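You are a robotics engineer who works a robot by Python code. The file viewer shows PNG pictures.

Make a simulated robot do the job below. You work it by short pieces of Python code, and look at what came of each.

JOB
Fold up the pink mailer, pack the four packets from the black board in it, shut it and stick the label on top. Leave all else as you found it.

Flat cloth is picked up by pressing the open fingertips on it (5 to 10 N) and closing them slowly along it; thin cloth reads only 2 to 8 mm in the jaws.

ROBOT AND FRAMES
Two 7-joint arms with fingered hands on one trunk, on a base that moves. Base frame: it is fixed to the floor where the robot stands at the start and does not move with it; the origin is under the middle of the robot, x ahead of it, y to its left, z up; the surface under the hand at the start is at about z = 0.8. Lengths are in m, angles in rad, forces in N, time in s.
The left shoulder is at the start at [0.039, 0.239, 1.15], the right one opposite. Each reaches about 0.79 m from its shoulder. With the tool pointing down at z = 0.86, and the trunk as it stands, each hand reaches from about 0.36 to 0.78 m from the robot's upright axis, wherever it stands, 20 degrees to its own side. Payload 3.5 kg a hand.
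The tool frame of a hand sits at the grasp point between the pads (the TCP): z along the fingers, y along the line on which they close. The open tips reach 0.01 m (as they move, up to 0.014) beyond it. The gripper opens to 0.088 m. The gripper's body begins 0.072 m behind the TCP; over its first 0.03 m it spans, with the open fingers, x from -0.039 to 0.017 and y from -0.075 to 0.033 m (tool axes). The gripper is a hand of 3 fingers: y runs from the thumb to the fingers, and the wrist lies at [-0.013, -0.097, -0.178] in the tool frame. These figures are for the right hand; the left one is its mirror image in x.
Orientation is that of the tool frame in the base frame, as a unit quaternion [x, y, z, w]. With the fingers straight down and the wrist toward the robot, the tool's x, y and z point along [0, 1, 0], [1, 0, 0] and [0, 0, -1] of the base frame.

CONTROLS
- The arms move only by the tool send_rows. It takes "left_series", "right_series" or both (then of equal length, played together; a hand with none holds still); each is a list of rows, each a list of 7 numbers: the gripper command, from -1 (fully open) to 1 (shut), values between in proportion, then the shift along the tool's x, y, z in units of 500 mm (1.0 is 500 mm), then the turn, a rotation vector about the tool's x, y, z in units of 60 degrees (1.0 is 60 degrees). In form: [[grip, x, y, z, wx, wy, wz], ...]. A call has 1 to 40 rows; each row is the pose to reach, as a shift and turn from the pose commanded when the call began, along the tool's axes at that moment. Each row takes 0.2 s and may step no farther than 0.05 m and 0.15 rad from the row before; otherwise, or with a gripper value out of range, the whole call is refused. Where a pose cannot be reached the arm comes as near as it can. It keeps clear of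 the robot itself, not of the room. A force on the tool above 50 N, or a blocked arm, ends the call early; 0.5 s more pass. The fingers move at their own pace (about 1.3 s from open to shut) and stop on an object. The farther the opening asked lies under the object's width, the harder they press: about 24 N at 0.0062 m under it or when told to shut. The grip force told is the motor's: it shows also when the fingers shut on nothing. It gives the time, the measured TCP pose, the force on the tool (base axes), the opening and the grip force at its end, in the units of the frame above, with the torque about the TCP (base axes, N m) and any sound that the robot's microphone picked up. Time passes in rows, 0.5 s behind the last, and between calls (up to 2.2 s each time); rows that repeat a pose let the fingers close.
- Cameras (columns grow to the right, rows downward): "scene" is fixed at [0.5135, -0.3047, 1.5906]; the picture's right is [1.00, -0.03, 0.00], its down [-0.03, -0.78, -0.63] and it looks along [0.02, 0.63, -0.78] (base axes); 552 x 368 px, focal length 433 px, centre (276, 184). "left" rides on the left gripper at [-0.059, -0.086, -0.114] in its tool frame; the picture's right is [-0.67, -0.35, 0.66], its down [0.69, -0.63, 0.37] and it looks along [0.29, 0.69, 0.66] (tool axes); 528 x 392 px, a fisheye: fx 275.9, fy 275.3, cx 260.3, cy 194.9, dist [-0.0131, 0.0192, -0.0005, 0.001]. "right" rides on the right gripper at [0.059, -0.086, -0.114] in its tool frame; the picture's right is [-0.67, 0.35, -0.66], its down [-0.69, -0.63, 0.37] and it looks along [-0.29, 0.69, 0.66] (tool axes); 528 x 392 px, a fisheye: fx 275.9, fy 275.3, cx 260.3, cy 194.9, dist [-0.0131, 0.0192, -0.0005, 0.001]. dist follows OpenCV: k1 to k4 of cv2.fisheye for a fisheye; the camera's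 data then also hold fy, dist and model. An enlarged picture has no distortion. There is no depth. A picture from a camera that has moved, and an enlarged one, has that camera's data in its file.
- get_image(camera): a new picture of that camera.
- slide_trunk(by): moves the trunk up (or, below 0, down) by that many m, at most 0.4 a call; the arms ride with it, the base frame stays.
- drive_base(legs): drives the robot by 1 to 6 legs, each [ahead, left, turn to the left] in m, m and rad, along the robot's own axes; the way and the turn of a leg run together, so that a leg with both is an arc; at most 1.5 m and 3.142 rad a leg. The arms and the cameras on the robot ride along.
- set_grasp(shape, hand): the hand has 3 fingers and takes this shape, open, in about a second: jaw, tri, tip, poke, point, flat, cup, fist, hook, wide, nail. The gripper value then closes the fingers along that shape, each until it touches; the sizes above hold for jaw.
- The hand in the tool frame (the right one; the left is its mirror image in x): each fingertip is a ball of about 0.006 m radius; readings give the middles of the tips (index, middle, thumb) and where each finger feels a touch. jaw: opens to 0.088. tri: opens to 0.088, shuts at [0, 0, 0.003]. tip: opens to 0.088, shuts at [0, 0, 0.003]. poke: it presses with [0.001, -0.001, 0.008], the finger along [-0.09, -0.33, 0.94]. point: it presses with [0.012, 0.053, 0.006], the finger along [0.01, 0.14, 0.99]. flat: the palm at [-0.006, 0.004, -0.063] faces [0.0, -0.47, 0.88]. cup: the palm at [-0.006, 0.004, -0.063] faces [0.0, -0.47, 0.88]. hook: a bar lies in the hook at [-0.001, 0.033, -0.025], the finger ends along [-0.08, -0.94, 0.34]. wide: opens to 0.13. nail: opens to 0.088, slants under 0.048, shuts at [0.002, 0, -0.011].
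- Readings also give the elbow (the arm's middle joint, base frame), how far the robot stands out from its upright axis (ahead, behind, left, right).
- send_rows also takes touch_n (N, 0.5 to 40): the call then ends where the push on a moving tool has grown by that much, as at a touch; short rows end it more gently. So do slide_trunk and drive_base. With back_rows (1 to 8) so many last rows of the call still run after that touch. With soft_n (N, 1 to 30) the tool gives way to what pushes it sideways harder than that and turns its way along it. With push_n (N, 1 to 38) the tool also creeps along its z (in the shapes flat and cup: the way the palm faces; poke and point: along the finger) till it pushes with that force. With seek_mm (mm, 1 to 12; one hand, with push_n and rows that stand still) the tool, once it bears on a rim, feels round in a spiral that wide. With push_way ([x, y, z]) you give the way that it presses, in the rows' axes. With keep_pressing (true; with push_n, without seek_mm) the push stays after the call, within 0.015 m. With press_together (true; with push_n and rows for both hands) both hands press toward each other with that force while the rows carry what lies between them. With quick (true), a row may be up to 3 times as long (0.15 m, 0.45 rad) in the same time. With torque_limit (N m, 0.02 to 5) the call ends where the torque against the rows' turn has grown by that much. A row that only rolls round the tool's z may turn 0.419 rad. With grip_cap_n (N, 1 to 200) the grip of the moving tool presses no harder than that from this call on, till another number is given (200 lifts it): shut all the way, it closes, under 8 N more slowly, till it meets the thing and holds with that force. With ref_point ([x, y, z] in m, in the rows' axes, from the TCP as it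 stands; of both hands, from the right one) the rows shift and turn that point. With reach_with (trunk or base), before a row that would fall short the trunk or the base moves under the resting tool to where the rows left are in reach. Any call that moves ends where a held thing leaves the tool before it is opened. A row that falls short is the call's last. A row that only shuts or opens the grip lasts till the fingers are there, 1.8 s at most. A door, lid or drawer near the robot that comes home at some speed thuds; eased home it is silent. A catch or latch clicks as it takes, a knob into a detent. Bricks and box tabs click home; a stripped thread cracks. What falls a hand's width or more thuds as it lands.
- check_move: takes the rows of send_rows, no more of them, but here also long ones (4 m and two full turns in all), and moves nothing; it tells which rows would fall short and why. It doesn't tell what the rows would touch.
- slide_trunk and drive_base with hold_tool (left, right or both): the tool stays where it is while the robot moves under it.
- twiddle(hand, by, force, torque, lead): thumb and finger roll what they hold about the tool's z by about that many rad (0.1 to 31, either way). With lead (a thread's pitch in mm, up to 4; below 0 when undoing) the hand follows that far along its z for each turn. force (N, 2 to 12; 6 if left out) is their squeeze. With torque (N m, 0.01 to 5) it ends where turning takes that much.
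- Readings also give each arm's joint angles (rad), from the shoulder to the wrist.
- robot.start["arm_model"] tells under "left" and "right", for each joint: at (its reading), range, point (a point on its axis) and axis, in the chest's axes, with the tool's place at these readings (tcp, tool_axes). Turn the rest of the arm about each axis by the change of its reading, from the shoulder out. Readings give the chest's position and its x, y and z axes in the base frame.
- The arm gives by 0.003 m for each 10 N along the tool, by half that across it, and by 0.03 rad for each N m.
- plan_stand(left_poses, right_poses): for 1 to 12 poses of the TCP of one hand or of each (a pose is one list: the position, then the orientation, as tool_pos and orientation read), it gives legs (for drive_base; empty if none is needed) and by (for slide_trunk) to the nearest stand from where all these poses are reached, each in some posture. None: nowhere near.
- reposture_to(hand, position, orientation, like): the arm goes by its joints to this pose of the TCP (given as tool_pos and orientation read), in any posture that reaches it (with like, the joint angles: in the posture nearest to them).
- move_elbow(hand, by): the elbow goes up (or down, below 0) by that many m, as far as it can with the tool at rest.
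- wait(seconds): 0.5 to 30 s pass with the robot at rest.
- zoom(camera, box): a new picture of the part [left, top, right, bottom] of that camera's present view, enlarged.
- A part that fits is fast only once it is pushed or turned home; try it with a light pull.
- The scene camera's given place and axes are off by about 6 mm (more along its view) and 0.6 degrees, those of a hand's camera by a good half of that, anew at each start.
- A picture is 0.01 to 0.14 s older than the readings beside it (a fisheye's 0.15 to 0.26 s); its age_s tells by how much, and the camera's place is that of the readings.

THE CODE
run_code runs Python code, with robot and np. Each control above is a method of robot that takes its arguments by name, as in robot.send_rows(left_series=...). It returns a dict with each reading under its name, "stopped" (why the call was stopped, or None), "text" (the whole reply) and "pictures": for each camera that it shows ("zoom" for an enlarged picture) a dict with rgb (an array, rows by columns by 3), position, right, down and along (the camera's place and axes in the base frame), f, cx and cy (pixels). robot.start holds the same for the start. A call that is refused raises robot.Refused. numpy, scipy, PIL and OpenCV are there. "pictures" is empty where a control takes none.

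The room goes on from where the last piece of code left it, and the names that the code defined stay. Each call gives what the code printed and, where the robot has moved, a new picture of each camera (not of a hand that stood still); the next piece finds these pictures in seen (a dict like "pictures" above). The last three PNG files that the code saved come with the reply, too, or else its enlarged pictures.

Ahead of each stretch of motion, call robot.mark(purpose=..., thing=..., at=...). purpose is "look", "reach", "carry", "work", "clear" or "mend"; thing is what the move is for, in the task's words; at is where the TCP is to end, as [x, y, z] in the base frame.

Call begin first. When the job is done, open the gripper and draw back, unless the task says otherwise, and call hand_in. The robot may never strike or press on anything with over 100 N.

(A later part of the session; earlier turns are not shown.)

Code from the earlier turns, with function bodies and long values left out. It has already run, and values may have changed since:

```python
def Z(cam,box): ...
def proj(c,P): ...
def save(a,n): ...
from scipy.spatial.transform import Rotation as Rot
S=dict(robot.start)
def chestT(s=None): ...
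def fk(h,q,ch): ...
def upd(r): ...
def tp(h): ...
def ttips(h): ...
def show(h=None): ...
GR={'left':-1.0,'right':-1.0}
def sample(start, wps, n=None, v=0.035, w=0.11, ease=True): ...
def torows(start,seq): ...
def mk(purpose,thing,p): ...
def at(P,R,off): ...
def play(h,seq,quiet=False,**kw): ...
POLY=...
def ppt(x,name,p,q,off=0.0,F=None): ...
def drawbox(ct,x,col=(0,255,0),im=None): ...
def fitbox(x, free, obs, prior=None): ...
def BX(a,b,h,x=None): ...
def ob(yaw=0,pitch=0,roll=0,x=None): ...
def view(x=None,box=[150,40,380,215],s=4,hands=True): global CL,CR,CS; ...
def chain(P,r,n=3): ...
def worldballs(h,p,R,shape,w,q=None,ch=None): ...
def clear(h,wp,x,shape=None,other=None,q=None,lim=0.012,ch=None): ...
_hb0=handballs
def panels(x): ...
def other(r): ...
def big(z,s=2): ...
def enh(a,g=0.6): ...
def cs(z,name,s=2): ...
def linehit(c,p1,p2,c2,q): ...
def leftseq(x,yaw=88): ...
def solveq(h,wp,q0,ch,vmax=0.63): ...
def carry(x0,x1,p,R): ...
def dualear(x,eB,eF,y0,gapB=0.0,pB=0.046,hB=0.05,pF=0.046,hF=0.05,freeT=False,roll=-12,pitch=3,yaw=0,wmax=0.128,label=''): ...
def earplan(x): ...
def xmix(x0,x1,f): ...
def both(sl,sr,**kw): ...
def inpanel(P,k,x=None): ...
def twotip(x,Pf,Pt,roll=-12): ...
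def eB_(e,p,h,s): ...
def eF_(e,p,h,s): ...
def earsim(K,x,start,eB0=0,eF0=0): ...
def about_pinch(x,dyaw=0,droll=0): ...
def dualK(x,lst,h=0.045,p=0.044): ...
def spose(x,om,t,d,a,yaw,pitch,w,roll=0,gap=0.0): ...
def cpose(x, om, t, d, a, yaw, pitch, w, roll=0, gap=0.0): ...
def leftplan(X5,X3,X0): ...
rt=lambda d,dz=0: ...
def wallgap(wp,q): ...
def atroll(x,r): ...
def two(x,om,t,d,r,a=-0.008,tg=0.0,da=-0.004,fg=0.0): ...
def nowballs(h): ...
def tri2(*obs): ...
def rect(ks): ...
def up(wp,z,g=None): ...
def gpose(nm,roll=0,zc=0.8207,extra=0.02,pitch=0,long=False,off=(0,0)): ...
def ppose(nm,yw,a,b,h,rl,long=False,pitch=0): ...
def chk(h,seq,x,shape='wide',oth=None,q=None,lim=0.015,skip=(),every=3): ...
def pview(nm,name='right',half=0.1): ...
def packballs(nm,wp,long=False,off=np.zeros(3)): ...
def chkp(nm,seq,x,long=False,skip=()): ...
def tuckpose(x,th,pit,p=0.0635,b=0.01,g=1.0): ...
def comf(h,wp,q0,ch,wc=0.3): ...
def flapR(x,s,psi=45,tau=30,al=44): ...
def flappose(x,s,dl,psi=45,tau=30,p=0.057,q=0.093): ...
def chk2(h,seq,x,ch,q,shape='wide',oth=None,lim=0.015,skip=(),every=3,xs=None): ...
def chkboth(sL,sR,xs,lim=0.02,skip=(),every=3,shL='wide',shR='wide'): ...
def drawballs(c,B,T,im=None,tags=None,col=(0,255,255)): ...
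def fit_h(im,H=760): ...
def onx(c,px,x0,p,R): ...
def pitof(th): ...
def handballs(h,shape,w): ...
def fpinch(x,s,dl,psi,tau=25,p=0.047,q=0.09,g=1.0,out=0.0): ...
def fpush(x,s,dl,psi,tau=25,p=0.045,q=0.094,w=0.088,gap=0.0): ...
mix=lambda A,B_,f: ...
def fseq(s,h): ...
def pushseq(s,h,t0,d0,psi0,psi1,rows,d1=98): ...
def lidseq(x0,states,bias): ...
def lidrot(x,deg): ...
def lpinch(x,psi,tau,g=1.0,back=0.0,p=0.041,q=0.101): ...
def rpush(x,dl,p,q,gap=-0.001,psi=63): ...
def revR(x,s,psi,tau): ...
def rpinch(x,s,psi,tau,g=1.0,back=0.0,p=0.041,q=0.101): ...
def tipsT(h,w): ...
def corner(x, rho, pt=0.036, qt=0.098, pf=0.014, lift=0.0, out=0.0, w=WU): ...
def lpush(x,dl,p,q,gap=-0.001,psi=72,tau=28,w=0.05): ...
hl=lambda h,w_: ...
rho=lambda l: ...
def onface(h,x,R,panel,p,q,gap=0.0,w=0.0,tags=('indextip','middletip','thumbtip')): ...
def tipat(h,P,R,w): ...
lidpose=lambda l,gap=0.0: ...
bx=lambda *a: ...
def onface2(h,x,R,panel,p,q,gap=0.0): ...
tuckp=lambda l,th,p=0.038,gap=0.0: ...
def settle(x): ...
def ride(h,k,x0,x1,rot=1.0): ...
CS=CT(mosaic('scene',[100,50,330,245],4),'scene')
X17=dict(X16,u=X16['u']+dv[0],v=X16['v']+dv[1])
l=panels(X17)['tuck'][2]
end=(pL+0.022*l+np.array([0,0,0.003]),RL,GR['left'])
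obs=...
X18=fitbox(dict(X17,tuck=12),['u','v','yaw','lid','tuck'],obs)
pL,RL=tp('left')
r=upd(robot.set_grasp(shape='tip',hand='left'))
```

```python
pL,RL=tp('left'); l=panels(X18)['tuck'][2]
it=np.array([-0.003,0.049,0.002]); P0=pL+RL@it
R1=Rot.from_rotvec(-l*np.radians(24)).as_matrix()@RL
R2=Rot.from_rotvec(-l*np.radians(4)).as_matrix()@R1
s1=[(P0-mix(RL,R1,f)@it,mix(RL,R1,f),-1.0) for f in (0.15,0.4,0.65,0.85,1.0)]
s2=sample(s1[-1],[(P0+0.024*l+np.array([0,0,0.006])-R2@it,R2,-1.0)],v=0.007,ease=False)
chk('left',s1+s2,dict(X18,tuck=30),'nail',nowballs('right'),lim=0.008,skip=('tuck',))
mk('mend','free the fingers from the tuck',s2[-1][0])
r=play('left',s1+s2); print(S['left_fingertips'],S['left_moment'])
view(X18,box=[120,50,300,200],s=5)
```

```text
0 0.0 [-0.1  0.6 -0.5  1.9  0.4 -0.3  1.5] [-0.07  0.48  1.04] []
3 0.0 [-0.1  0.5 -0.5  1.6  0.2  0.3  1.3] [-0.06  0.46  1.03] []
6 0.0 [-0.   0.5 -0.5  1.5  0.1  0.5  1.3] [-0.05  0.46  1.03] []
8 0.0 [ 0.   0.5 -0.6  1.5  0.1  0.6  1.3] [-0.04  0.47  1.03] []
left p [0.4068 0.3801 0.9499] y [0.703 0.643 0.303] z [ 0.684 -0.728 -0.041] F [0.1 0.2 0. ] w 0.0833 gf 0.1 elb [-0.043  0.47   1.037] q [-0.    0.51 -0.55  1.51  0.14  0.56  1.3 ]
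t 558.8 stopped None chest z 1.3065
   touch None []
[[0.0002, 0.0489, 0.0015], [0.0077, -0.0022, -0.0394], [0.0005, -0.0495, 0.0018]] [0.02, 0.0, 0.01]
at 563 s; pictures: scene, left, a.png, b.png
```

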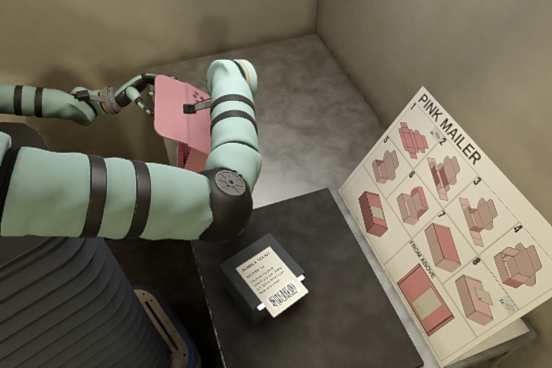

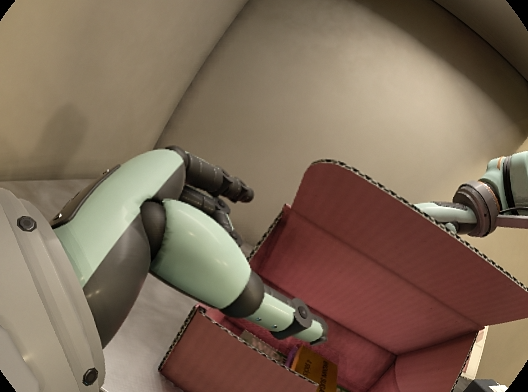

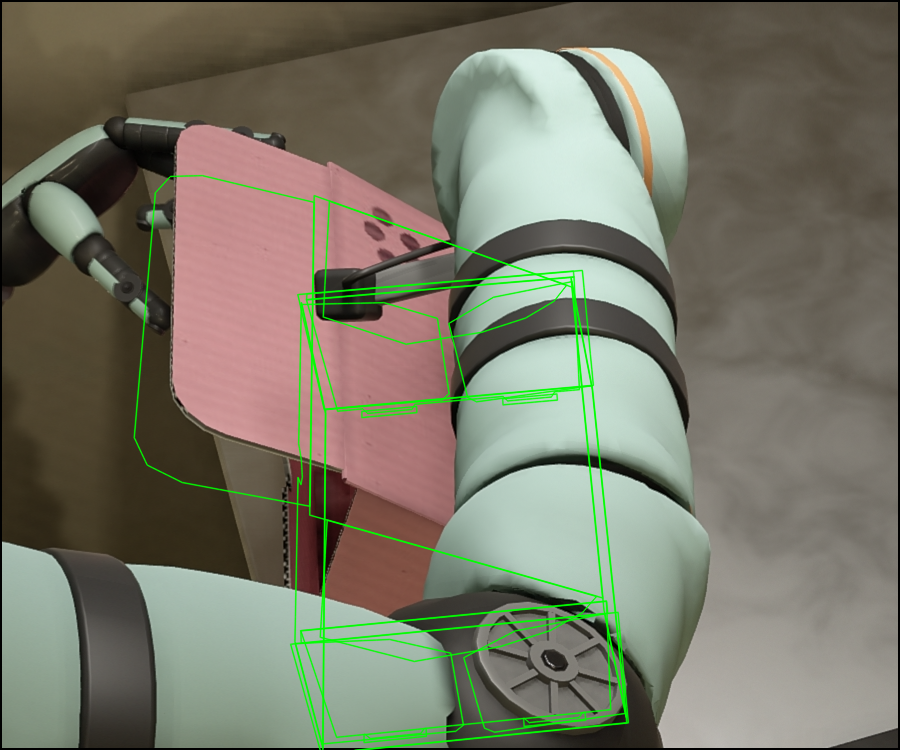

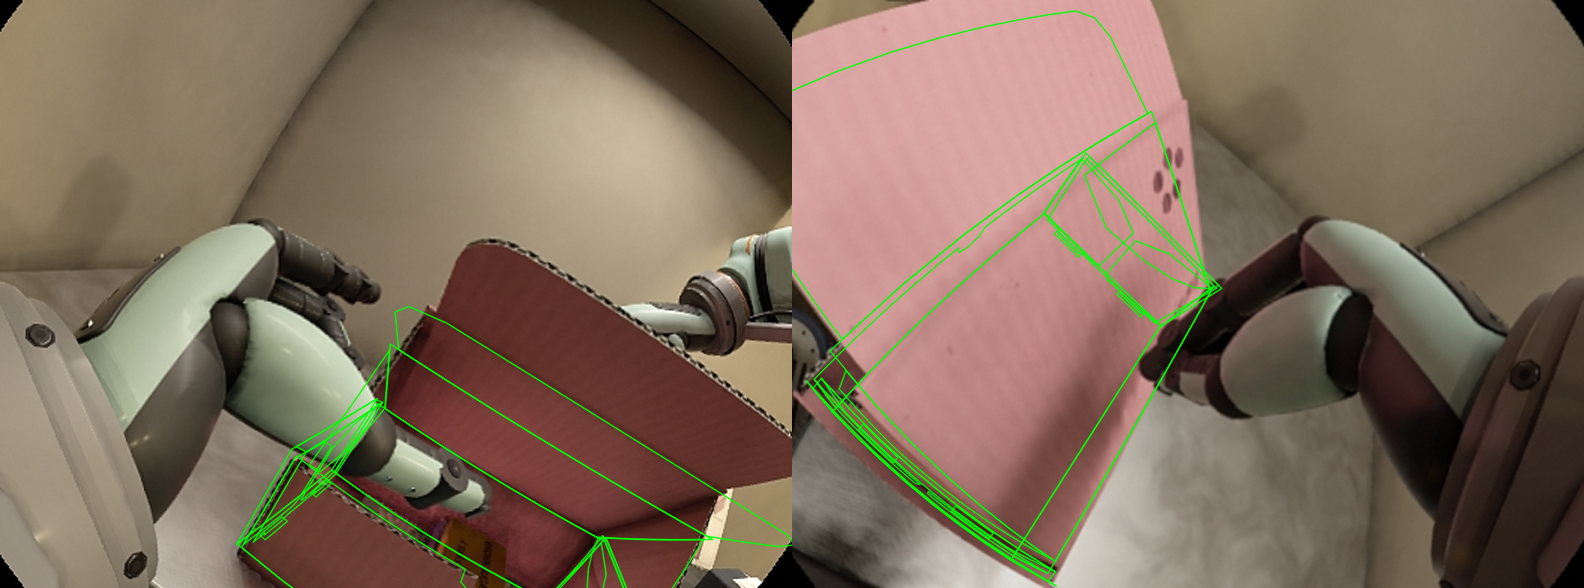

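```python
obs=[(CS,330,162,'lid',0.1345,0.103,-0.0015),(CS,343,478,'lid',0.1345,-0.103,-0.0015),(CR,392,100,'lid',0.1345,0.103,-0.0015),(CS,171,385,'tuck',0.0715,-0.078,-0.0015),(CS,175,150,'tuck',0.0715,0.078,-0.0015),(CL,428,307,'lid',0.1345,0.103,0.0015),(CL,731,490,'lid',0.1345,-0.103,0.0015),(CL,292,459,'F',0.0763,0.11,-0.0015),(CL,238,555,'F',0,0.11,-0.0015),(CL,503,241,'tuck',0.0715,0.078,0)]
X19=fitbox(dict(X18,lid=42),['u','v','yaw','lid','tuck'],obs)
save(drawbox(CS,X19),'a.png'); save(np.hstack([drawbox(CL,X19),drawbox(CR,X19)]),'b.png')
print([np.round(BX(a,b,0,X19),3) for a in(-0.073,0.073) for b in(-0.116,0.116)])
print(inpanel(ttips('right'),'lid',X19))
z1=cs(Z('left',[150,190,370,392]),'left',1.5); z2=cs(Z('left',[330,220,528,392]),'left',1.5)
h=min(z1['rgb'].shape[0],z2['rgb'].shape[0])
save(np.hstack([enh(z1['rgb'])[:h],enh(z2['rgb'])[:h]]),'c.png')
```

```text
{'u': 0.4803, 'v': 0.2767, 'z': 0.8029, 'yaw': -11.0, 'F': 90.5, 'pitch': 0, 'roll': 0, 'B': 93.9, 'lid': 43.8, 'eBR': 90, 'eFR': 90, 'oR': 90, 'tR': 180, 'tuck': 12.1, 't1R': 76, 'oL': 90, 'eBL': 90, 'eFL': 90, 'tL': 180, 't1L': 78, 'dL': 89, 'dR': 89} res mm [2.1 0.8 1.1 1.3 4.3 4.3 5.6 3.  1.4 4.9]
[array([0.387, 0.177, 0.803]), array([0.431, 0.404, 0.803]), array([0.53 , 0.149, 0.803]), array([0.574, 0.377, 0.803])]
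[[ 0.0731 -0.0315 -0.0304]
 [ 0.0603 -0.024  -0.039 ]
 [ 0.0678 -0.0286 -0.0354]]
at 565 s; pictures: a.png, b.png, c.png
```

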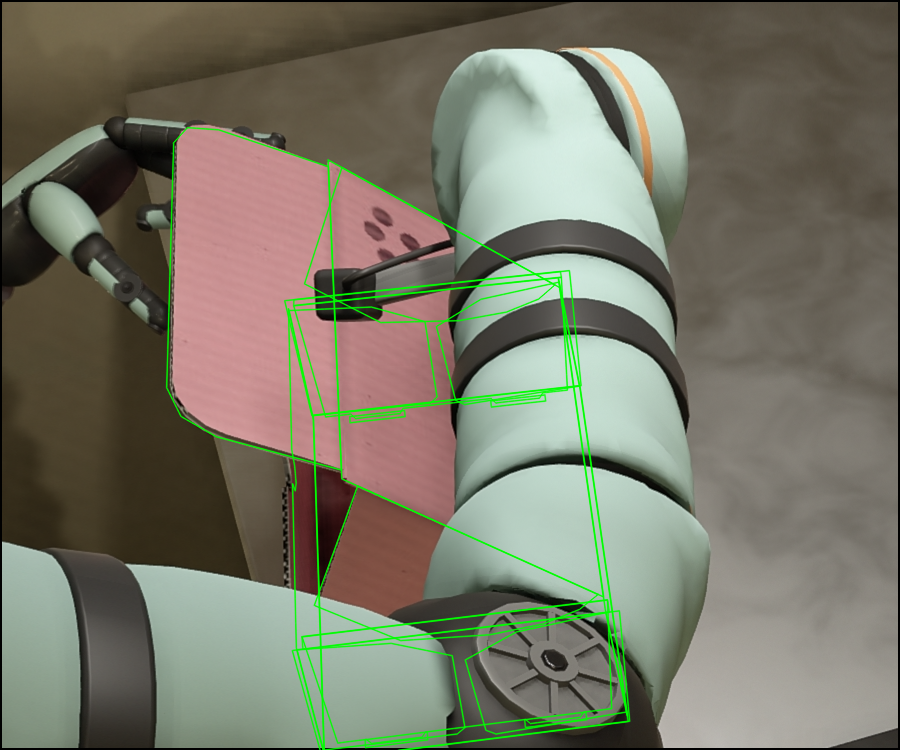

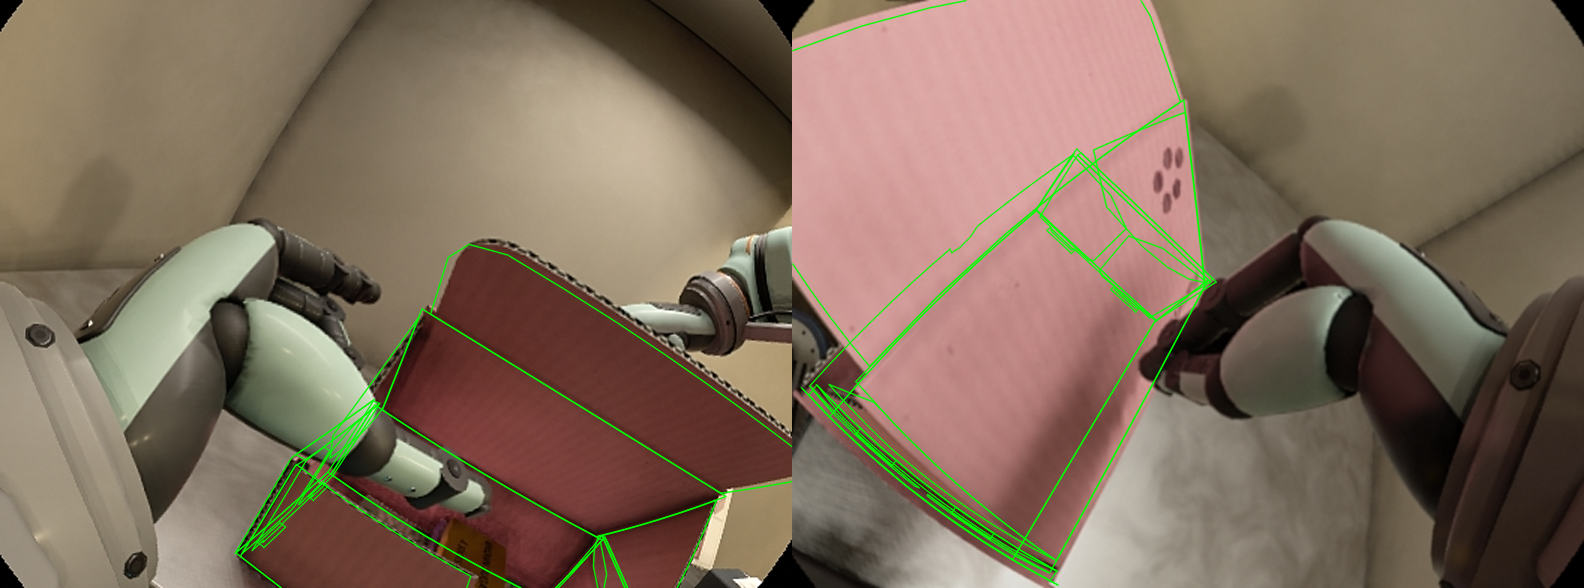

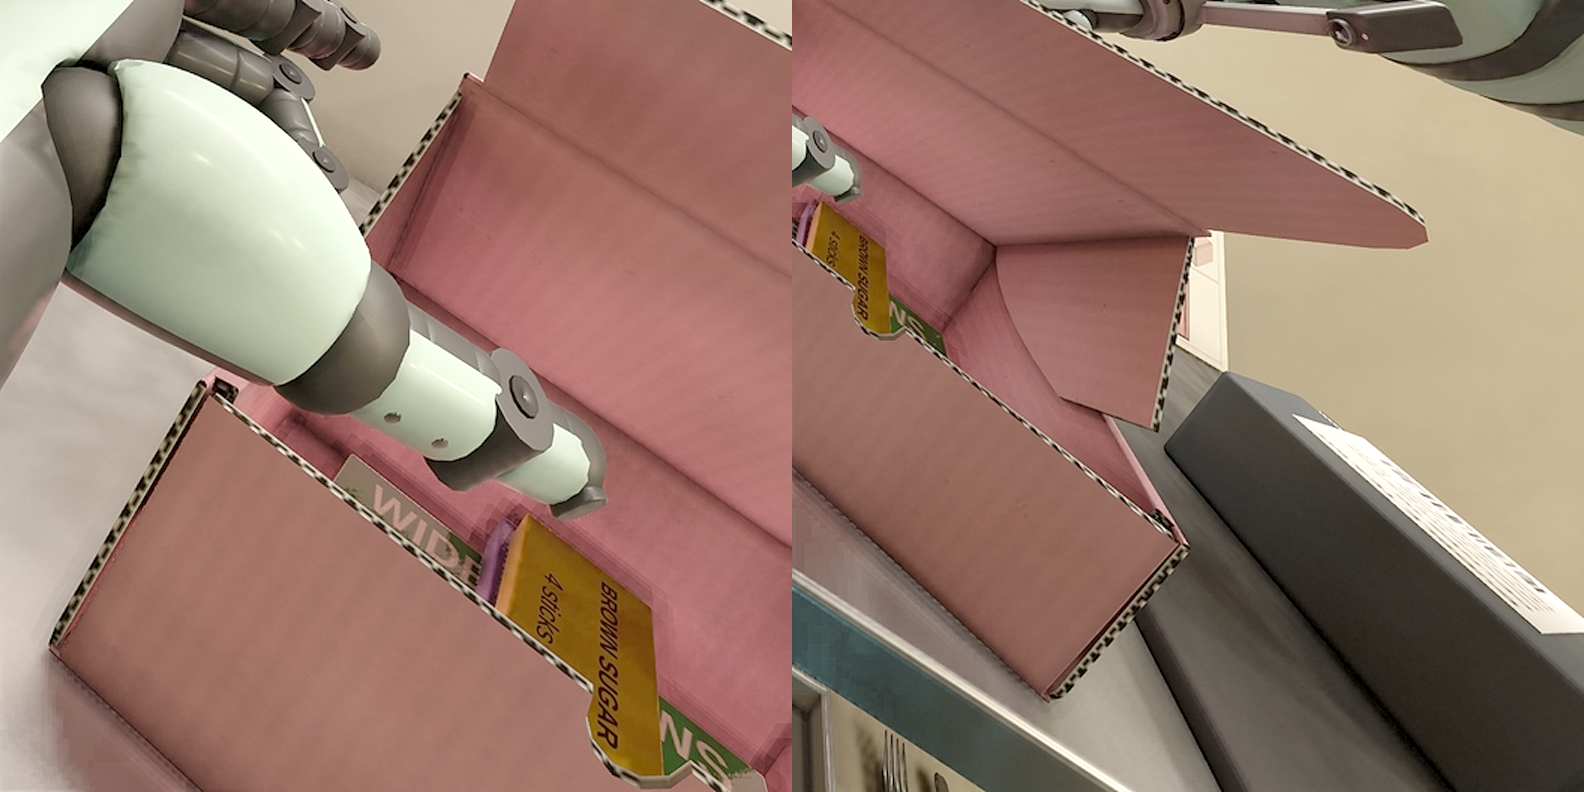

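```python
mk('reach','the tuck of the pink mailer',tp('left')[0])
r=upd(robot.set_grasp(shape='poke',hand='left')); print(r['text'])
print([ (j['range']) for j in robot.start['arm_model']['left']['joints']] if 'joints' in robot.start['arm_model']['left'] else robot.start['arm_model']['left'])
view(X19,box=[110,40,290,190],s=5)
```

```text
time: 566.9
left_tool_pos: [0.2708, 0.4864, 0.9494]
left_orientation: [0.284, 0.662, -0.069, 0.69]
left_force: [0.0, 0.6, 0.4]
left_moment: [-0.02, 0.03, 0.02]
left_grip_width: 0.0
left_gripper_force: 0.2
left_shape: poke
left_fingertips: [[-0.001, 0.0062, 0.0043], [0.0079, -0.0032, -0.0336], [-0.0098, 0.0007, -0.0321]]
left_joint angles: [-0.002, 0.504, -0.552, 1.503, 0.14, 0.565, 1.302]
left_elbow: [-0.1868, 0.4333, 1.0357]
right_tool_pos: [0.4114, 0.386, 0.9539]
right_orientation: [-0.07, 0.997, -0.003, -0.036]
right_force: [0.0, 0.8, -0.5]
right_moment: [0.01, 0.0, -0.02]
right_grip_width: 0.0
right_gripper_force: 9.5
right_shape: wide
right_fingertips: [[0.0051, -0.002, 0.0024], [-0.0104, 0.0052, 0.0035], [-0.0022, 0.0007, 0.0017]]
right_joint angles: [0.918, 0.588, -1.066, 1.484, 1.473, -1.004, 0.161]
right_elbow: [0.4404, 0.0093, 1.1671]
trunk travel left (down, up): [-0.381, 0.074]
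robot x, y, heading: [0.013, 0.1194, 0.651]
stands out: [0.517, 0.264, 0.449, 0.418]
chest position: [-0.0051, 0.1027, 1.3064]
chest axes: [[0.7932, 0.6087, -0.0176], [-0.6088, 0.7934, -0.0004], [0.0137, 0.011, 0.9998]]
{'at': [-0.73827, 1.24355, 1.06552, 2.38883, 1.8216, -1.43274, 0.80791], 'range': [[-1.15192, 2.96706], [-0.40143, 2.56563], [-2.56563, 2.56563], [0.03491, 2.51327], [-2.86234, 2.86234], [-2.86234, 2.86234], [-3.00197, 3.00197]], 'point': [[0.0376, 0.171, 0.0013], [0.0242, 0.2369, 0.0063], [-0.0115, 0.3183, -0.0095], [-0.0706, 0.5209, -0.0364], [0.0177, 0.5146, 0.0006], [0.1846, 0.444, 0.071], [0.2236, 0.4441, 0.0322]], 'axis': [[0.0008, -0.9548, -0.2972], [0.7408, 0.2002, -0.6412], [0.3949, -0.902, 0.1746], [0.3852, -0.01, -0.9228], [-0.8584, 0.3632, -0.3623], [-0.7963, -0.5977, -0.093], [-0.7095, -0.0012, 0.7047]], 'slides': [False, False, False, False, False, False, False], 'tcp': [0.3058, 0.4316, -0.0912], 'tool_axes': [[0.0006, 1.0, 0.0023], [0.9898, -0.0009, 0.1425], [0.1425, 0.0022, -0.9898]]}
at 571 s; pictures: scene, left, a.png, b.png
```

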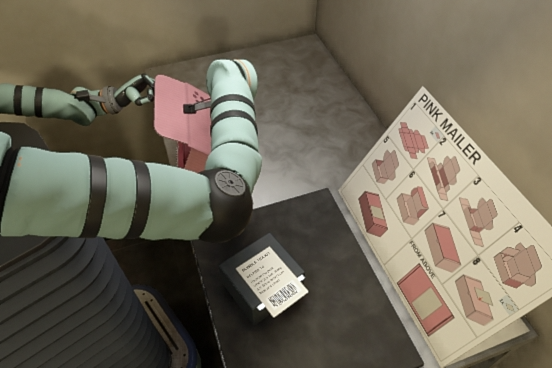

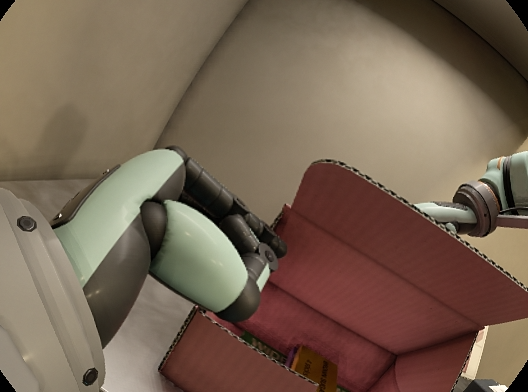

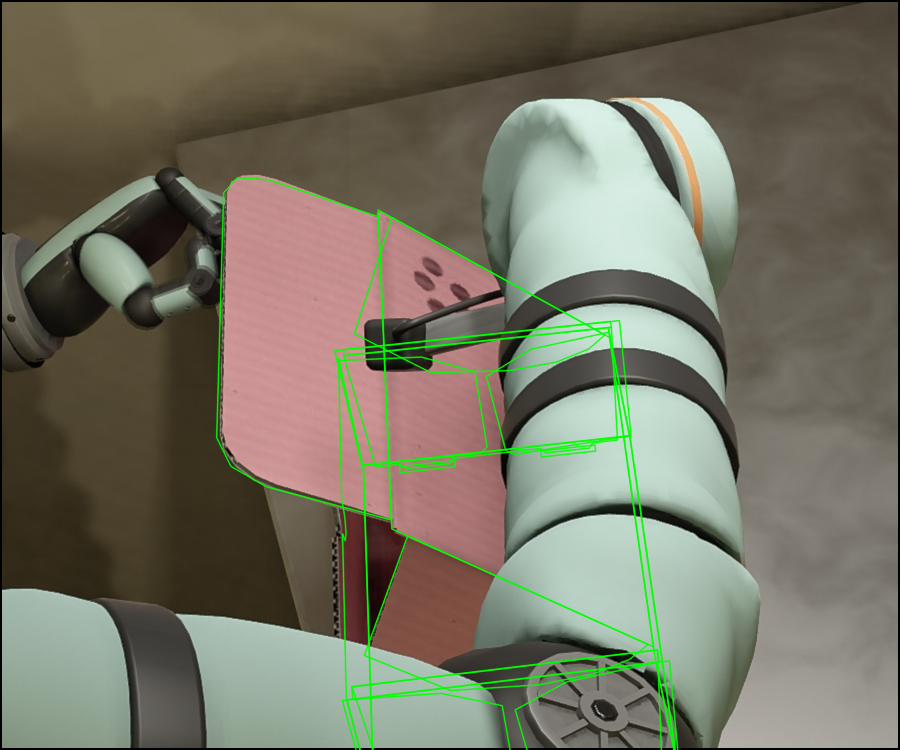

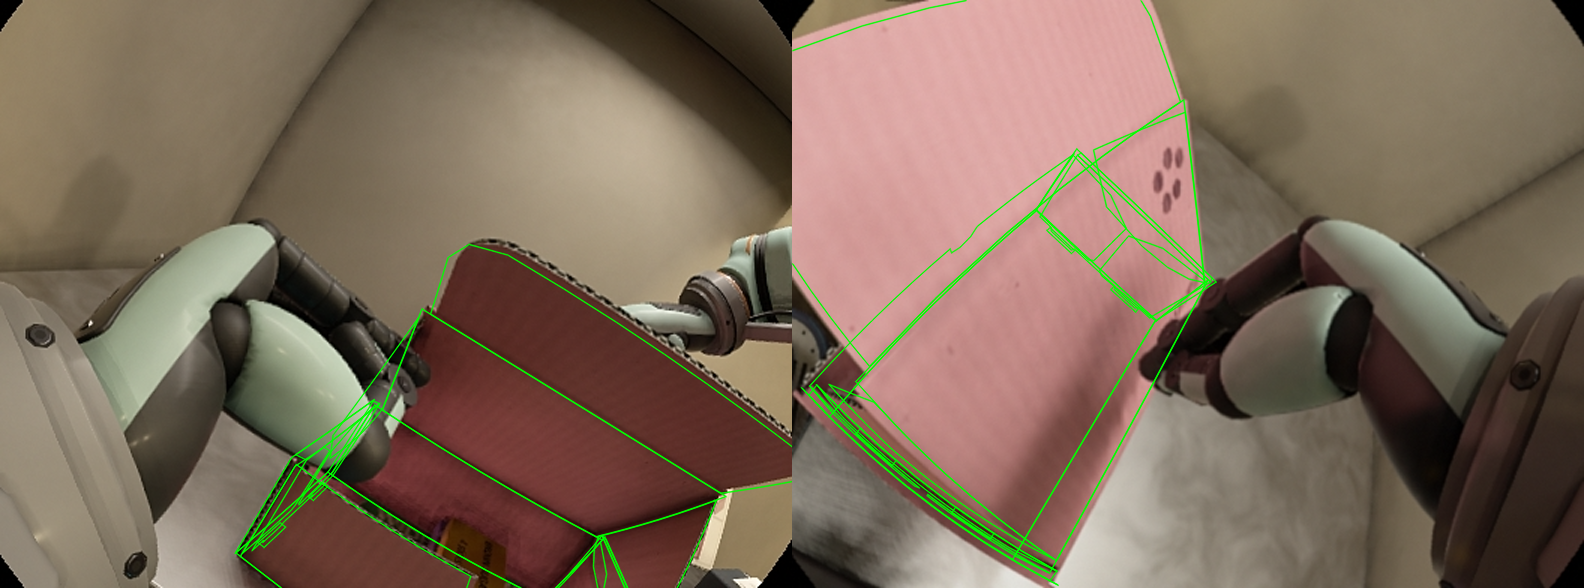

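```python
_hb1=handballs
def handballs(h,shape,w):
    if shape!='poke': return _hb1(h,shape,w)
    B,T=_hb0(h,'jaw',0.0); sg=-1 if h=='left' else 1
    n1=chain([(0.002,.026,-.06),(0.002,.017,-.026),(0.001,.009,-.010),(0.001,.003,.003)],[.009,.008,.007,.006])
    n2=chain([(-.017,.026,-.06),(-.012,.028,-.027),(-.009,.010,-.023),(-.008,-.003,-.034)],[.009,.008,.007,.006])
    n3=chain([(0,-.0236,-.0723),(.004,-.036,-.046),(.008,-.014,-.026),(.010,.001,-.032)],[.0135,.010,.0075,.0062])
    N=np.vstack([n1,n2,n3]); N[:,0]*=sg; B[:len(N)]=N
    return B,T
GR['left']=1.0
B,T=worldballs('left',*tp('left'),'poke',0)
tags=('index','indextip','middle','middletip','thumb','thumbtip')
save(drawballs(CS,B,T,tags=tags)[100:400,0:400].repeat(2,0).repeat(2,1),'a.png'); save(drawballs(CL,B,T,tags=tags),'b.png')
ch=chestT(); q0=np.array(S['left_joint angles'])
def pokepose(x,R,p,q,gap=0.0,panel='tuck'):
    o,d,l,n=panels(x)[panel]; c=o+p*d+q*l-n*(0.0015+0.006+gap)
    return (c-R@np.array([-0.001,0.003,0.003]),R,1.0)
for yaw in (-10,-25,-40):
  for (lid,tk,pit,p) in ((44,12,50,0.061),(54,60,62,0.058),(56,107,75,0.054),(62,107,75,0.054),(62,107,85,0.054)):
    x=dict(X19,lid=lid,tuck=tk); wp=pokepose(x,ob(yaw,pit,0,x),p,0)
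    q,e,o=clear('left',wp,x,'poke',None,q0,0.012,ch)
    print(yaw,lid,tk,pit,np.round(wp[0],3),round(e,3),np.round(q,1),np.round(fk('left',q,ch)[2][3],2),[c for c in o if c[1]!='indextip'][:4])
```

```text
-10 44 12 50 [0.394 0.295 1.007] 0.0 [ 0.   0.6 -0.7  2.1 -0.2 -0.2  0.8] [-0.05  0.5   1.05] [(3, 'index', 'tuck')]
-10 54 60 62 [0.375 0.299 0.93 ] 0.0 [-0.2  0.4 -0.5  1.7 -0.5  0.5  0.4] [-0.08  0.41  1.02] [(7, 'index', 'tuck')]
-10 56 107 75 [0.407 0.293 0.895] 0.0 [-0.   0.2 -0.4  1.2 -0.5  1.1  0.1] [-0.01  0.38  1.01] [(6, 'index', 'tuck')]
-10 62 107 75 [0.406 0.293 0.88 ] 0.0 [ 0.   0.1 -0.4  1.1 -0.5  1.2  0. ] [-0.    0.38  1.01] [(6, 'index', 'tuck'), (9, 'index', 'F')]
-10 62 107 85 [0.407 0.293 0.88 ] 0.0 [ 0.2  0.1 -0.4  0.7 -0.6  1.6 -0.2] [0.05 0.37 1.01] [(7, 'index', 'tuck'), (8, 'index', 'F')]
-25 44 12 50 [0.395 0.296 1.007] 0.0 [ 0.2  0.8 -0.8  2.  -0.3  0.1  1. ] [-0.01  0.56  1.1 ] [(3, 'index', 'tuck')]
-25 54 60 62 [0.375 0.3   0.93 ] 0.0 [ 0.   0.5 -0.6  1.6 -0.5  0.7  0.5] [-0.04  0.47  1.04] [(7, 'index', 'tuck')]
-25 56 107 75 [0.408 0.293 0.895] 0.0 [ 0.2  0.3 -0.6  1.  -0.6  1.3  0.2] [0.03 0.42 1.02] [(6, 'index', 'tuck')]
-25 62 107 75 [0.407 0.293 0.88 ] 0.0 [ 0.2  0.3 -0.6  0.9 -0.6  1.4  0.1] [0.04 0.42 1.02] [(5, 'index', 'tuck'), (7, 'index', 'F')]
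-25 62 107 85 [0.407 0.293 0.88 ] 0.0 [ 0.3  0.1 -0.6  0.5 -0.7  1.9 -0.2] [0.1  0.39 1.03] [(6, 'index', 'tuck'), (7, 'index', 'F')]
-40 44 12 50 [0.396 0.297 1.007] 0.0 [ 0.4  0.9 -0.9  1.8 -0.5  0.5  1. ] [0.03 0.57 1.12] [(4, 'index', 'tuck'), (11, 'thumb', 'tuck')]
-40 54 60 62 [0.376 0.3   0.93 ] 0.0 [ 0.2  0.6 -0.7  1.4 -0.6  1.   0.6] [0.01 0.51 1.06] [(7, 'index', 'tuck')]
-40 56 107 75 [0.409 0.294 0.895] 0.0 [ 0.4  0.3 -0.7  0.8 -0.7  1.6  0.2] [0.08 0.44 1.04] [(5, 'index', 'tuck'), (12, 'middle', 'tuck')]
-40 62 107 75 [0.408 0.294 0.88 ] 0.0 [ 0.4  0.3 -0.7  0.6 -0.7  1.7  0.1] [0.1  0.43 1.04] [(4, 'index', 'tuck'), (6, 'index', 'F'), (9, 'middle', 'tuck')]
-40 62 107 85 [0.408 0.294 0.88 ] 0.02 [ 0.6  0.1 -0.7  0.1 -0.9  2.3 -0.3] [0.16 0.39 1.06] [(5, 'index', 'F'), (5, 'index', 'tuck'), (11, 'middle', 'F'), (11, 'middle', 'tuck')]
at 571 s; pictures: a.png, b.png
```

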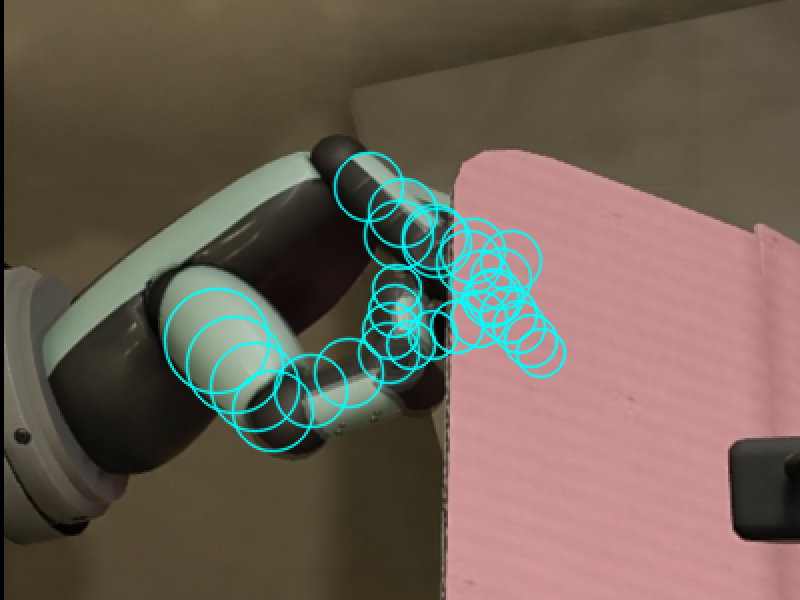

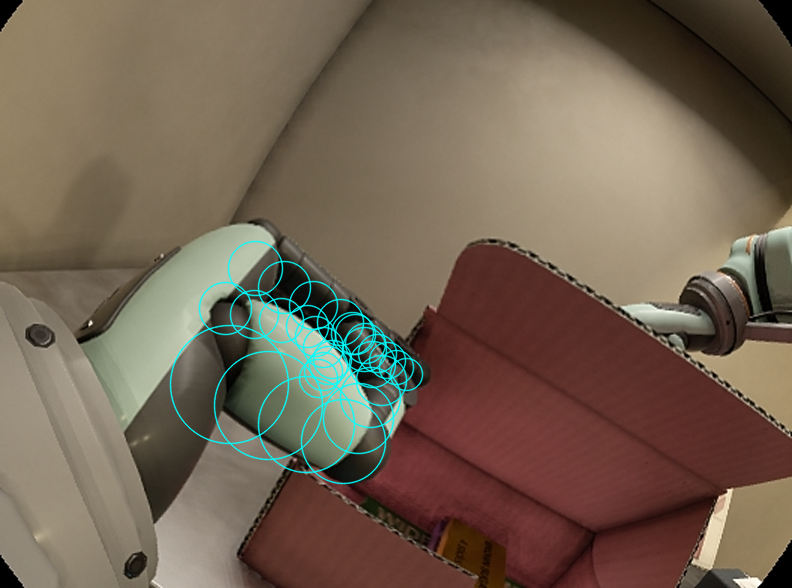

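```python
def handballs(h,shape,w):
    if shape!='poke': return _hb1(h,shape,w)
    B,T=_hb0(h,'jaw',0.0); sg=-1 if h=='left' else 1
    n1=chain([(0.002,.028,-.06),(0.002,.019,-.026),(0.001,.010,-.010),(0.001,.003,.003)],[.010,.008,.007,.006])
    n2=chain([(-.017,.026,-.06),(-.012,.028,-.027),(-.009,.010,-.023),(-.008,-.003,-.034)],[.009,.008,.007,.006])
    n3=chain([(0,-.0236,-.0723),(.004,-.036,-.044),(.008,-.016,-.019),(.010,.001,-.030)],[.0135,.010,.0075,.0062])
    N=np.vstack([n1,n2,n3]); N[:,0]*=sg; B[:len(N)]=N
    return B,T
x=X19; pL,RL=tp('left'); pR,RR=tp('right')
RP=lambda pit,x=None: ob(-28,pit,0,x or X19)
hovL=pokepose(x,RP(52),0.063,0.0,gap=0.012)
ea=BX(1,0,0,x)-BX(0,0,0,x); eb=BX(0,1,0,x)-BX(0,0,0,x); ez=np.array([0,0,1.])
wl=[(pL-0.035*ea-0.015*eb+0.012*ez,mix(RL,RP(52),0.3),1.0),(pL-0.04*ea-0.05*eb+0.055*ez,mix(RL,RP(52),0.7),1.0),(hovL[0]-0.014*ea+0.012*ez,mix(RL,RP(52),0.95),1.0),hovL]
Rb=ob(88,0,0,x)
B,T=handballs('right','wide',0); 
br=onface('right',x,Rb,'B',0.062,0.0,gap=0.007,tags=('indextip','index','thumbtip')) ; print(br[0])
br=(at(BX(0.0735+0.0065+0.006,0.0,0.060,x),Rb,[0.005,0.0,0.003]),Rb,1.0); print(br[0])
wr=[(br[0]+0.006*ea+0.06*ez,Rb,1.0),(br[0]+0.004*ea+0.02*ez,Rb,1.0),br]
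N=len(sample((pL,RL,1.0),wl)); print(N)
sL=sample((pL,RL,1.0),wl,n=N); sR=sample((pR,RR,1.0),wr,n=N)
chkboth(sL,sR,x,lim=0.014,shL='poke')
print(robot.check_move(left_series=torows(tp('left'),sL),right_series=torows(tp('right'),sR))['text'])
```

```text
[0.562  0.2474 0.8578]
[0.5696 0.2592 0.8662]
14
0 L 0.0 [ 0.   0.5 -0.6  1.5  0.1  0.6  1.3] [-0.04  0.47  1.04] [] R 0.0 [ 0.9  0.6 -1.1  1.4  1.5 -1.   0.1] []
3 L 0.0 [-0.   0.6 -0.6  1.6 -0.   0.6  1.1] [-0.06  0.49  1.05] [] R 0.0 [ 0.9  0.5 -1.1  1.3  1.5 -1.   0. ] []
6 L 0.0 [-0.   0.7 -0.6  1.7 -0.1  0.6  1. ] [-0.07  0.51  1.07] [] R 0.0 [ 1.   0.4 -1.   1.1  1.5 -0.9 -0.1] []
9 L 0.0 [ 0.   0.8 -0.6  1.9 -0.2  0.4  1. ] [-0.06  0.54  1.09] [] R 0.0 [ 0.9  0.4 -1.   1.   1.5 -0.9 -0.2] []
10 L 0.0 [ 0.1  0.8 -0.7  1.9 -0.3  0.3  1. ] [-0.05  0.54  1.09] [(13, 'indextip', 'tuck')] R 0.0 [ 0.9  0.4 -1.   1.   1.5 -0.8 -0.2] []
11 L 0.0 [ 0.1  0.8 -0.7  2.  -0.3  0.3  1. ] [-0.03  0.55  1.1 ] [(11, 'indextip', 'tuck')] R 0.0 [ 0.9  0.3 -1.   0.9  1.5 -0.8 -0.2] []
12 L 0.0 [ 0.2  0.8 -0.8  2.  -0.3  0.2  1. ] [-0.01  0.56  1.1 ] [(14, 'indextip', 'tuck')] R 0.0 [ 0.9  0.3 -1.   0.9  1.5 -0.8 -0.3] [(13, 'index', 'B'), (13, 'indextip', 'B')]
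13 L 0.0 [ 0.3  0.8 -0.8  1.9 -0.3  0.2  1. ] [0.   0.56 1.1 ] [(8, 'thumb', 'tuck'), (11, 'indextip', 'tuck')] R 0.0 [ 0.9  0.3 -1.   0.9  1.5 -0.8 -0.3] [(12, 'index', 'B'), (12, 'indextip', 'B'), (13, 'index', 'lid')]
every row is in reach
left fingertips at the last pose, as now bent (base frame): [[0.29, 0.4, 1.019], [0.261, 0.422, 1.042], [0.26, 0.409, 1.039]]
right fingertips at the last pose, as now bent (base frame): [[0.457, 0.42, 0.865], [0.471, 0.427, 0.864], [0.463, 0.423, 0.866]]
at 573 s; pictures: scene
```

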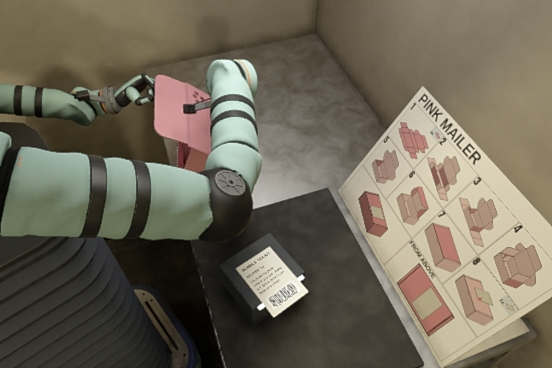

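```python
br=(br[0]-0.005*ea,Rb,1.0)
wr=[(br[0]+0.008*ea+0.06*ez,Rb,1.0),(br[0]+0.005*ea+0.02*ez,Rb,1.0),br]; sR=sample((pR,RR,1.0),wr,n=N)
q=np.array([0.3,0.8,-0.8,1.9,-0.3,0.2,1.])
for lid,tk,pit,p in ((44,12,52,0.063),(47,25,54,0.062),(50,40,57,0.0605),(52,55,60,0.059),(53,70,63,0.058),(54,85,67,0.0565),(54,100,70,0.055),(54,110,72,0.054),(58,110,72,0.054),(62,109,72,0.054),(64,108,72,0.054)):
    xx=dict(X19,lid=lid,tuck=tk); wp=pokepose(xx,RP(pit),p,0)
    q,e,o=clear('left',wp,xx,'poke',None,q,0.014,ch); tip=ppt(xx,'tuck',0.0715,0)
    print(lid,tk,np.round(wp[0],3),np.round(q,1),'tip a,h',np.round([(tip-BX(0,0,0,xx))@ea,tip[2]-xx['z']],4),[c for c in o if c[1:]!=('indextip','tuck')][:4])
```

```text
44 12 [0.393 0.297 1.008] [ 0.2  0.8 -0.8  1.9 -0.3  0.2  0.9] tip a,h [-0.0971  0.2034] [(4, 'index', 'tuck'), (10, 'thumb', 'tuck'), (14, 'middle', 'tuck')]
47 25 [0.381 0.299 0.987] [ 0.1  0.8 -0.7  1.9 -0.4  0.3  0.8] tip a,h [-0.1092  0.1796] [(6, 'index', 'tuck'), (10, 'thumb', 'tuck')]
50 40 [0.375 0.3   0.962] [ 0.1  0.7 -0.7  1.7 -0.4  0.5  0.7] tip a,h [-0.1155  0.1517] [(7, 'index', 'tuck'), (11, 'thumb', 'tuck')]
52 55 [0.375 0.3   0.94 ] [ 0.1  0.6 -0.7  1.6 -0.5  0.7  0.6] tip a,h [-0.1136  0.1272] [(7, 'index', 'tuck'), (11, 'thumb', 'tuck')]
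53 70 [0.381 0.299 0.924] [ 0.1  0.5 -0.7  1.5 -0.5  0.8  0.5] tip a,h [-0.1053  0.1078] [(7, 'index', 'tuck'), (13, 'thumb', 'tuck')]
54 85 [0.39  0.297 0.91 ] [ 0.1  0.4 -0.6  1.3 -0.5  1.   0.4] tip a,h [-0.0925  0.0918] [(7, 'index', 'tuck')]
54 100 [0.402 0.295 0.902] [ 0.2  0.4 -0.6  1.2 -0.5  1.1  0.3] tip a,h [-0.0763  0.0825] [(6, 'index', 'tuck')]
54 110 [0.411 0.293 0.899] [ 0.2  0.3 -0.6  1.1 -0.5  1.2  0.3] tip a,h [-0.0644  0.0789] [(5, 'index', 'tuck')]
58 110 [0.41  0.293 0.889] [ 0.2  0.3 -0.6  1.  -0.5  1.2  0.2] tip a,h [-0.0642  0.0699] [(5, 'index', 'tuck'), (10, 'indextip', 'F'), (13, 'middle', 'tuck')]
62 109 [0.409 0.293 0.88 ] [ 0.2  0.3 -0.7  1.  -0.6  1.3  0.2] tip a,h [-0.0646  0.061 ] [(4, 'index', 'tuck'), (5, 'indextip', 'F'), (7, 'index', 'F'), (12, 'middle', 'tuck')]
64 108 [0.408 0.293 0.876] [ 0.2  0.3 -0.7  0.9 -0.6  1.3  0.2] tip a,h [-0.0652  0.0566] [(3, 'indextip', 'F'), (4, 'index', 'F'), (4, 'index', 'tuck'), (11, 'middle', 'tuck')]
at 573 s; pictures: none, as the robot has not moved
```

```python
mk('reach','the tuck of the pink mailer',sL[-1][0])
r=both(sL,sR); print(S['left_fingertips'])
view(X19,box=[110,30,290,180],s=5)
print(inpanel(ttips('left'),'tuck',X19),inpanel(ttips('right'),'B',X19))
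```

```text
left p [0.3995 0.2946 1.0176] y [ 0.477 -0.386  0.789] z [ 0.616 -0.493 -0.614] F [-0.6  0.4  0. ] w 0.0 gf 0.1 elb [-0.002  0.558  1.099] q [ 0.25  0.83 -0.8   1.96 -0.36  0.18  0.99]
right p [0.5647 0.2612 0.8653] y [0.224 0.974 0.   ] z [ 0.  0. -1.] F [ 0.7 -0.5 -0.2] w 0.0 gf 9.4 elb [ 0.4   -0.062  1.137] q [ 0.9   0.34 -1.04  0.95  1.45 -0.8  -0.23]
t 576.7 stopped None chest z 1.3064
[] [[0.0005, 0.0464, 0.0031], [0.0038, 0.0298, -0.0249], None] [[0.0053, 0.0411, 0.0064], None, [-0.0004, -0.0437, 0.0046]]
[[-0.0026, 0.0001, 0.002], [0.0077, -0.003, -0.0397], [-0.005, -0.0029, -0.0344]]
[[ 0.0641 -0.0009 -0.0156]
 [ 0.0982  0.0244 -0.0225]
 [ 0.0985  0.0111 -0.0187]] [[ 0.0591 -0.001  -0.0149]
 [ 0.057   0.0057 -0.0305]
 [ 0.0593  0.0015 -0.0223]]
at 580 s; pictures: scene, right, left, a.png, b.png
```

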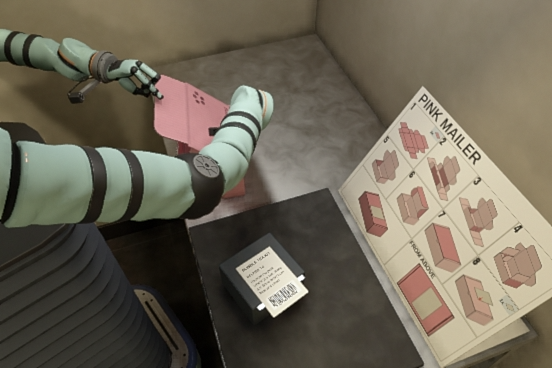

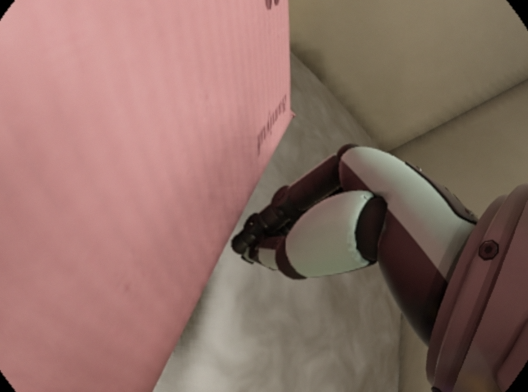

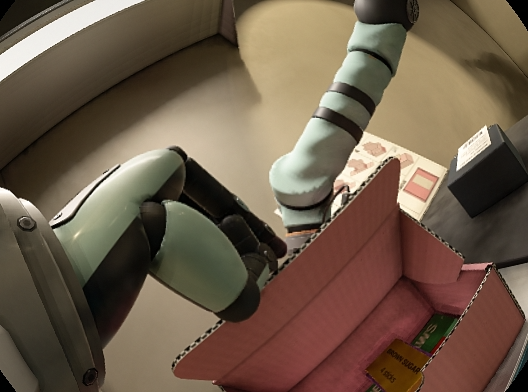

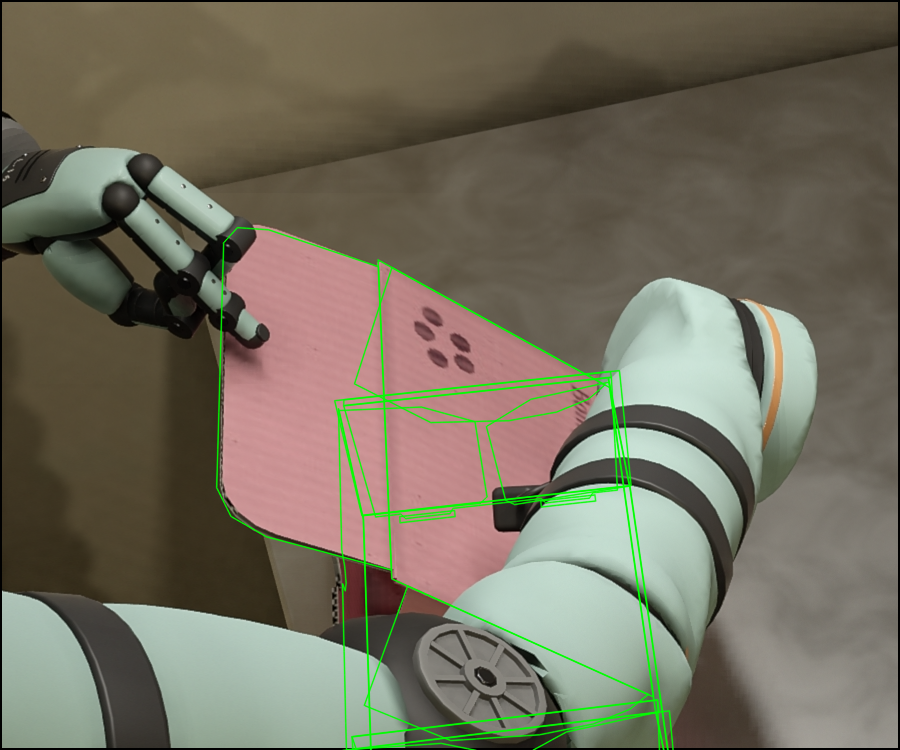

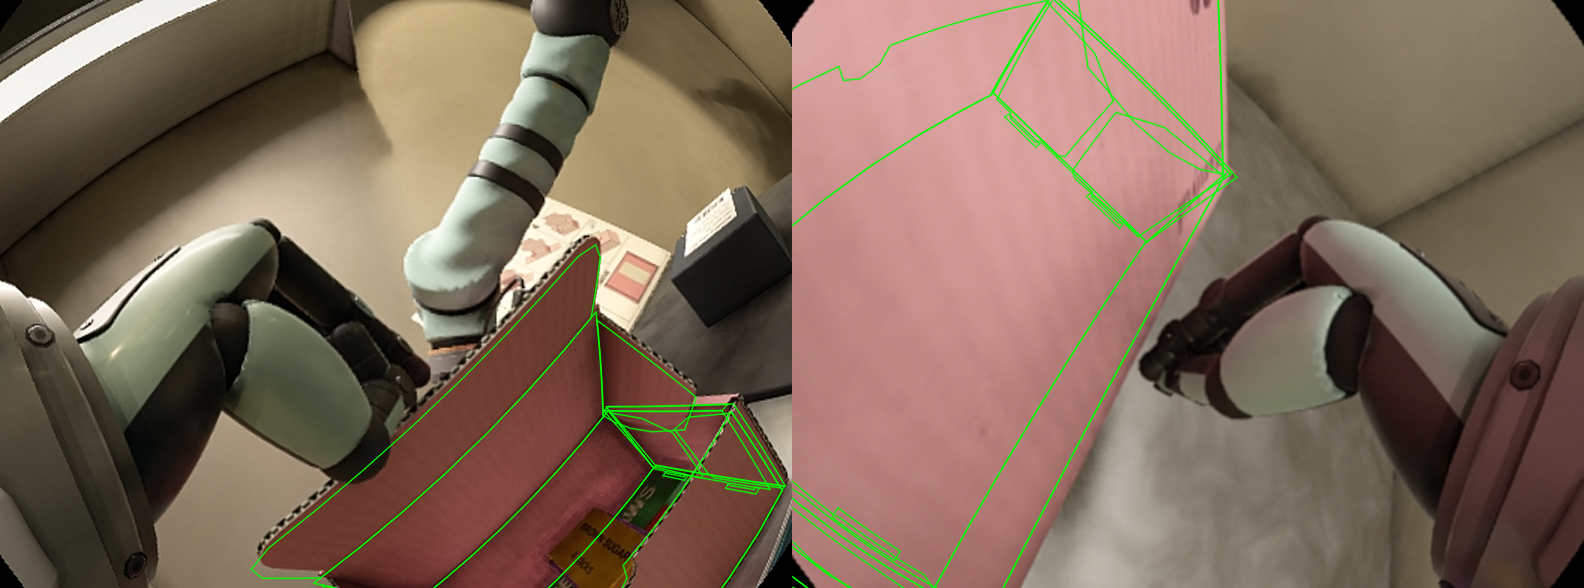

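```python
def pokepose(x,R,p,q,gap=0.0,panel='tuck'):
    o,d,l,n=panels(x)[panel]; c=o+p*d+q*l-n*(0.0015+0.006+gap)
    return (c-R@np.array([-0.002,0.001,0.002]),R,1.0)
print(proj(CS,ttips('left')[0]),proj(CL,ttips('left')[0]))
pL,RL=tp('left')
wl=[pokepose(dict(X19,lid=lid,tuck=tk),RP(pit),p,0) for lid,tk,pit,p in ((43.8,10,52,0.0615),(46,24,54,0.0605),(48,40,57,0.059),(50,56,60,0.0575))]
seq=sample((pL,RL,1.0),wl,v=0.009)
mk('work','fold the tuck of the pink mailer',seq[-1][0])
r=play('left',seq); print(S['left_fingertips'],S['left_moment'],other(r))
X20=dict(X19,lid=50,tuck=56)
view(X20,box=[110,30,290,180],s=5)
```

```text
[[249.7054 337.6736]] [[414.7    380.9151]]
left p [0.3796 0.3    0.9498] y [ 0.389 -0.314  0.866] z [ 0.67  -0.549 -0.5  ] F [-0.2 -0.3  0.8] w 0.0 gf 0.0 elb [-0.035  0.502  1.051] q [ 0.07  0.61 -0.68  1.66 -0.47  0.62  0.64]
t 583.4 stopped None chest z 1.3064
   touch [[-0.0017, -0.0012, 0.0066], None, None] []
[[-0.002, 0.0017, 0.0034], [0.0077, -0.003, -0.0397], [-0.0049, -0.0023, -0.035]] [0.01, 0.0, 0.02] []
at 587 s; pictures: scene, left, a.png, b.png
```

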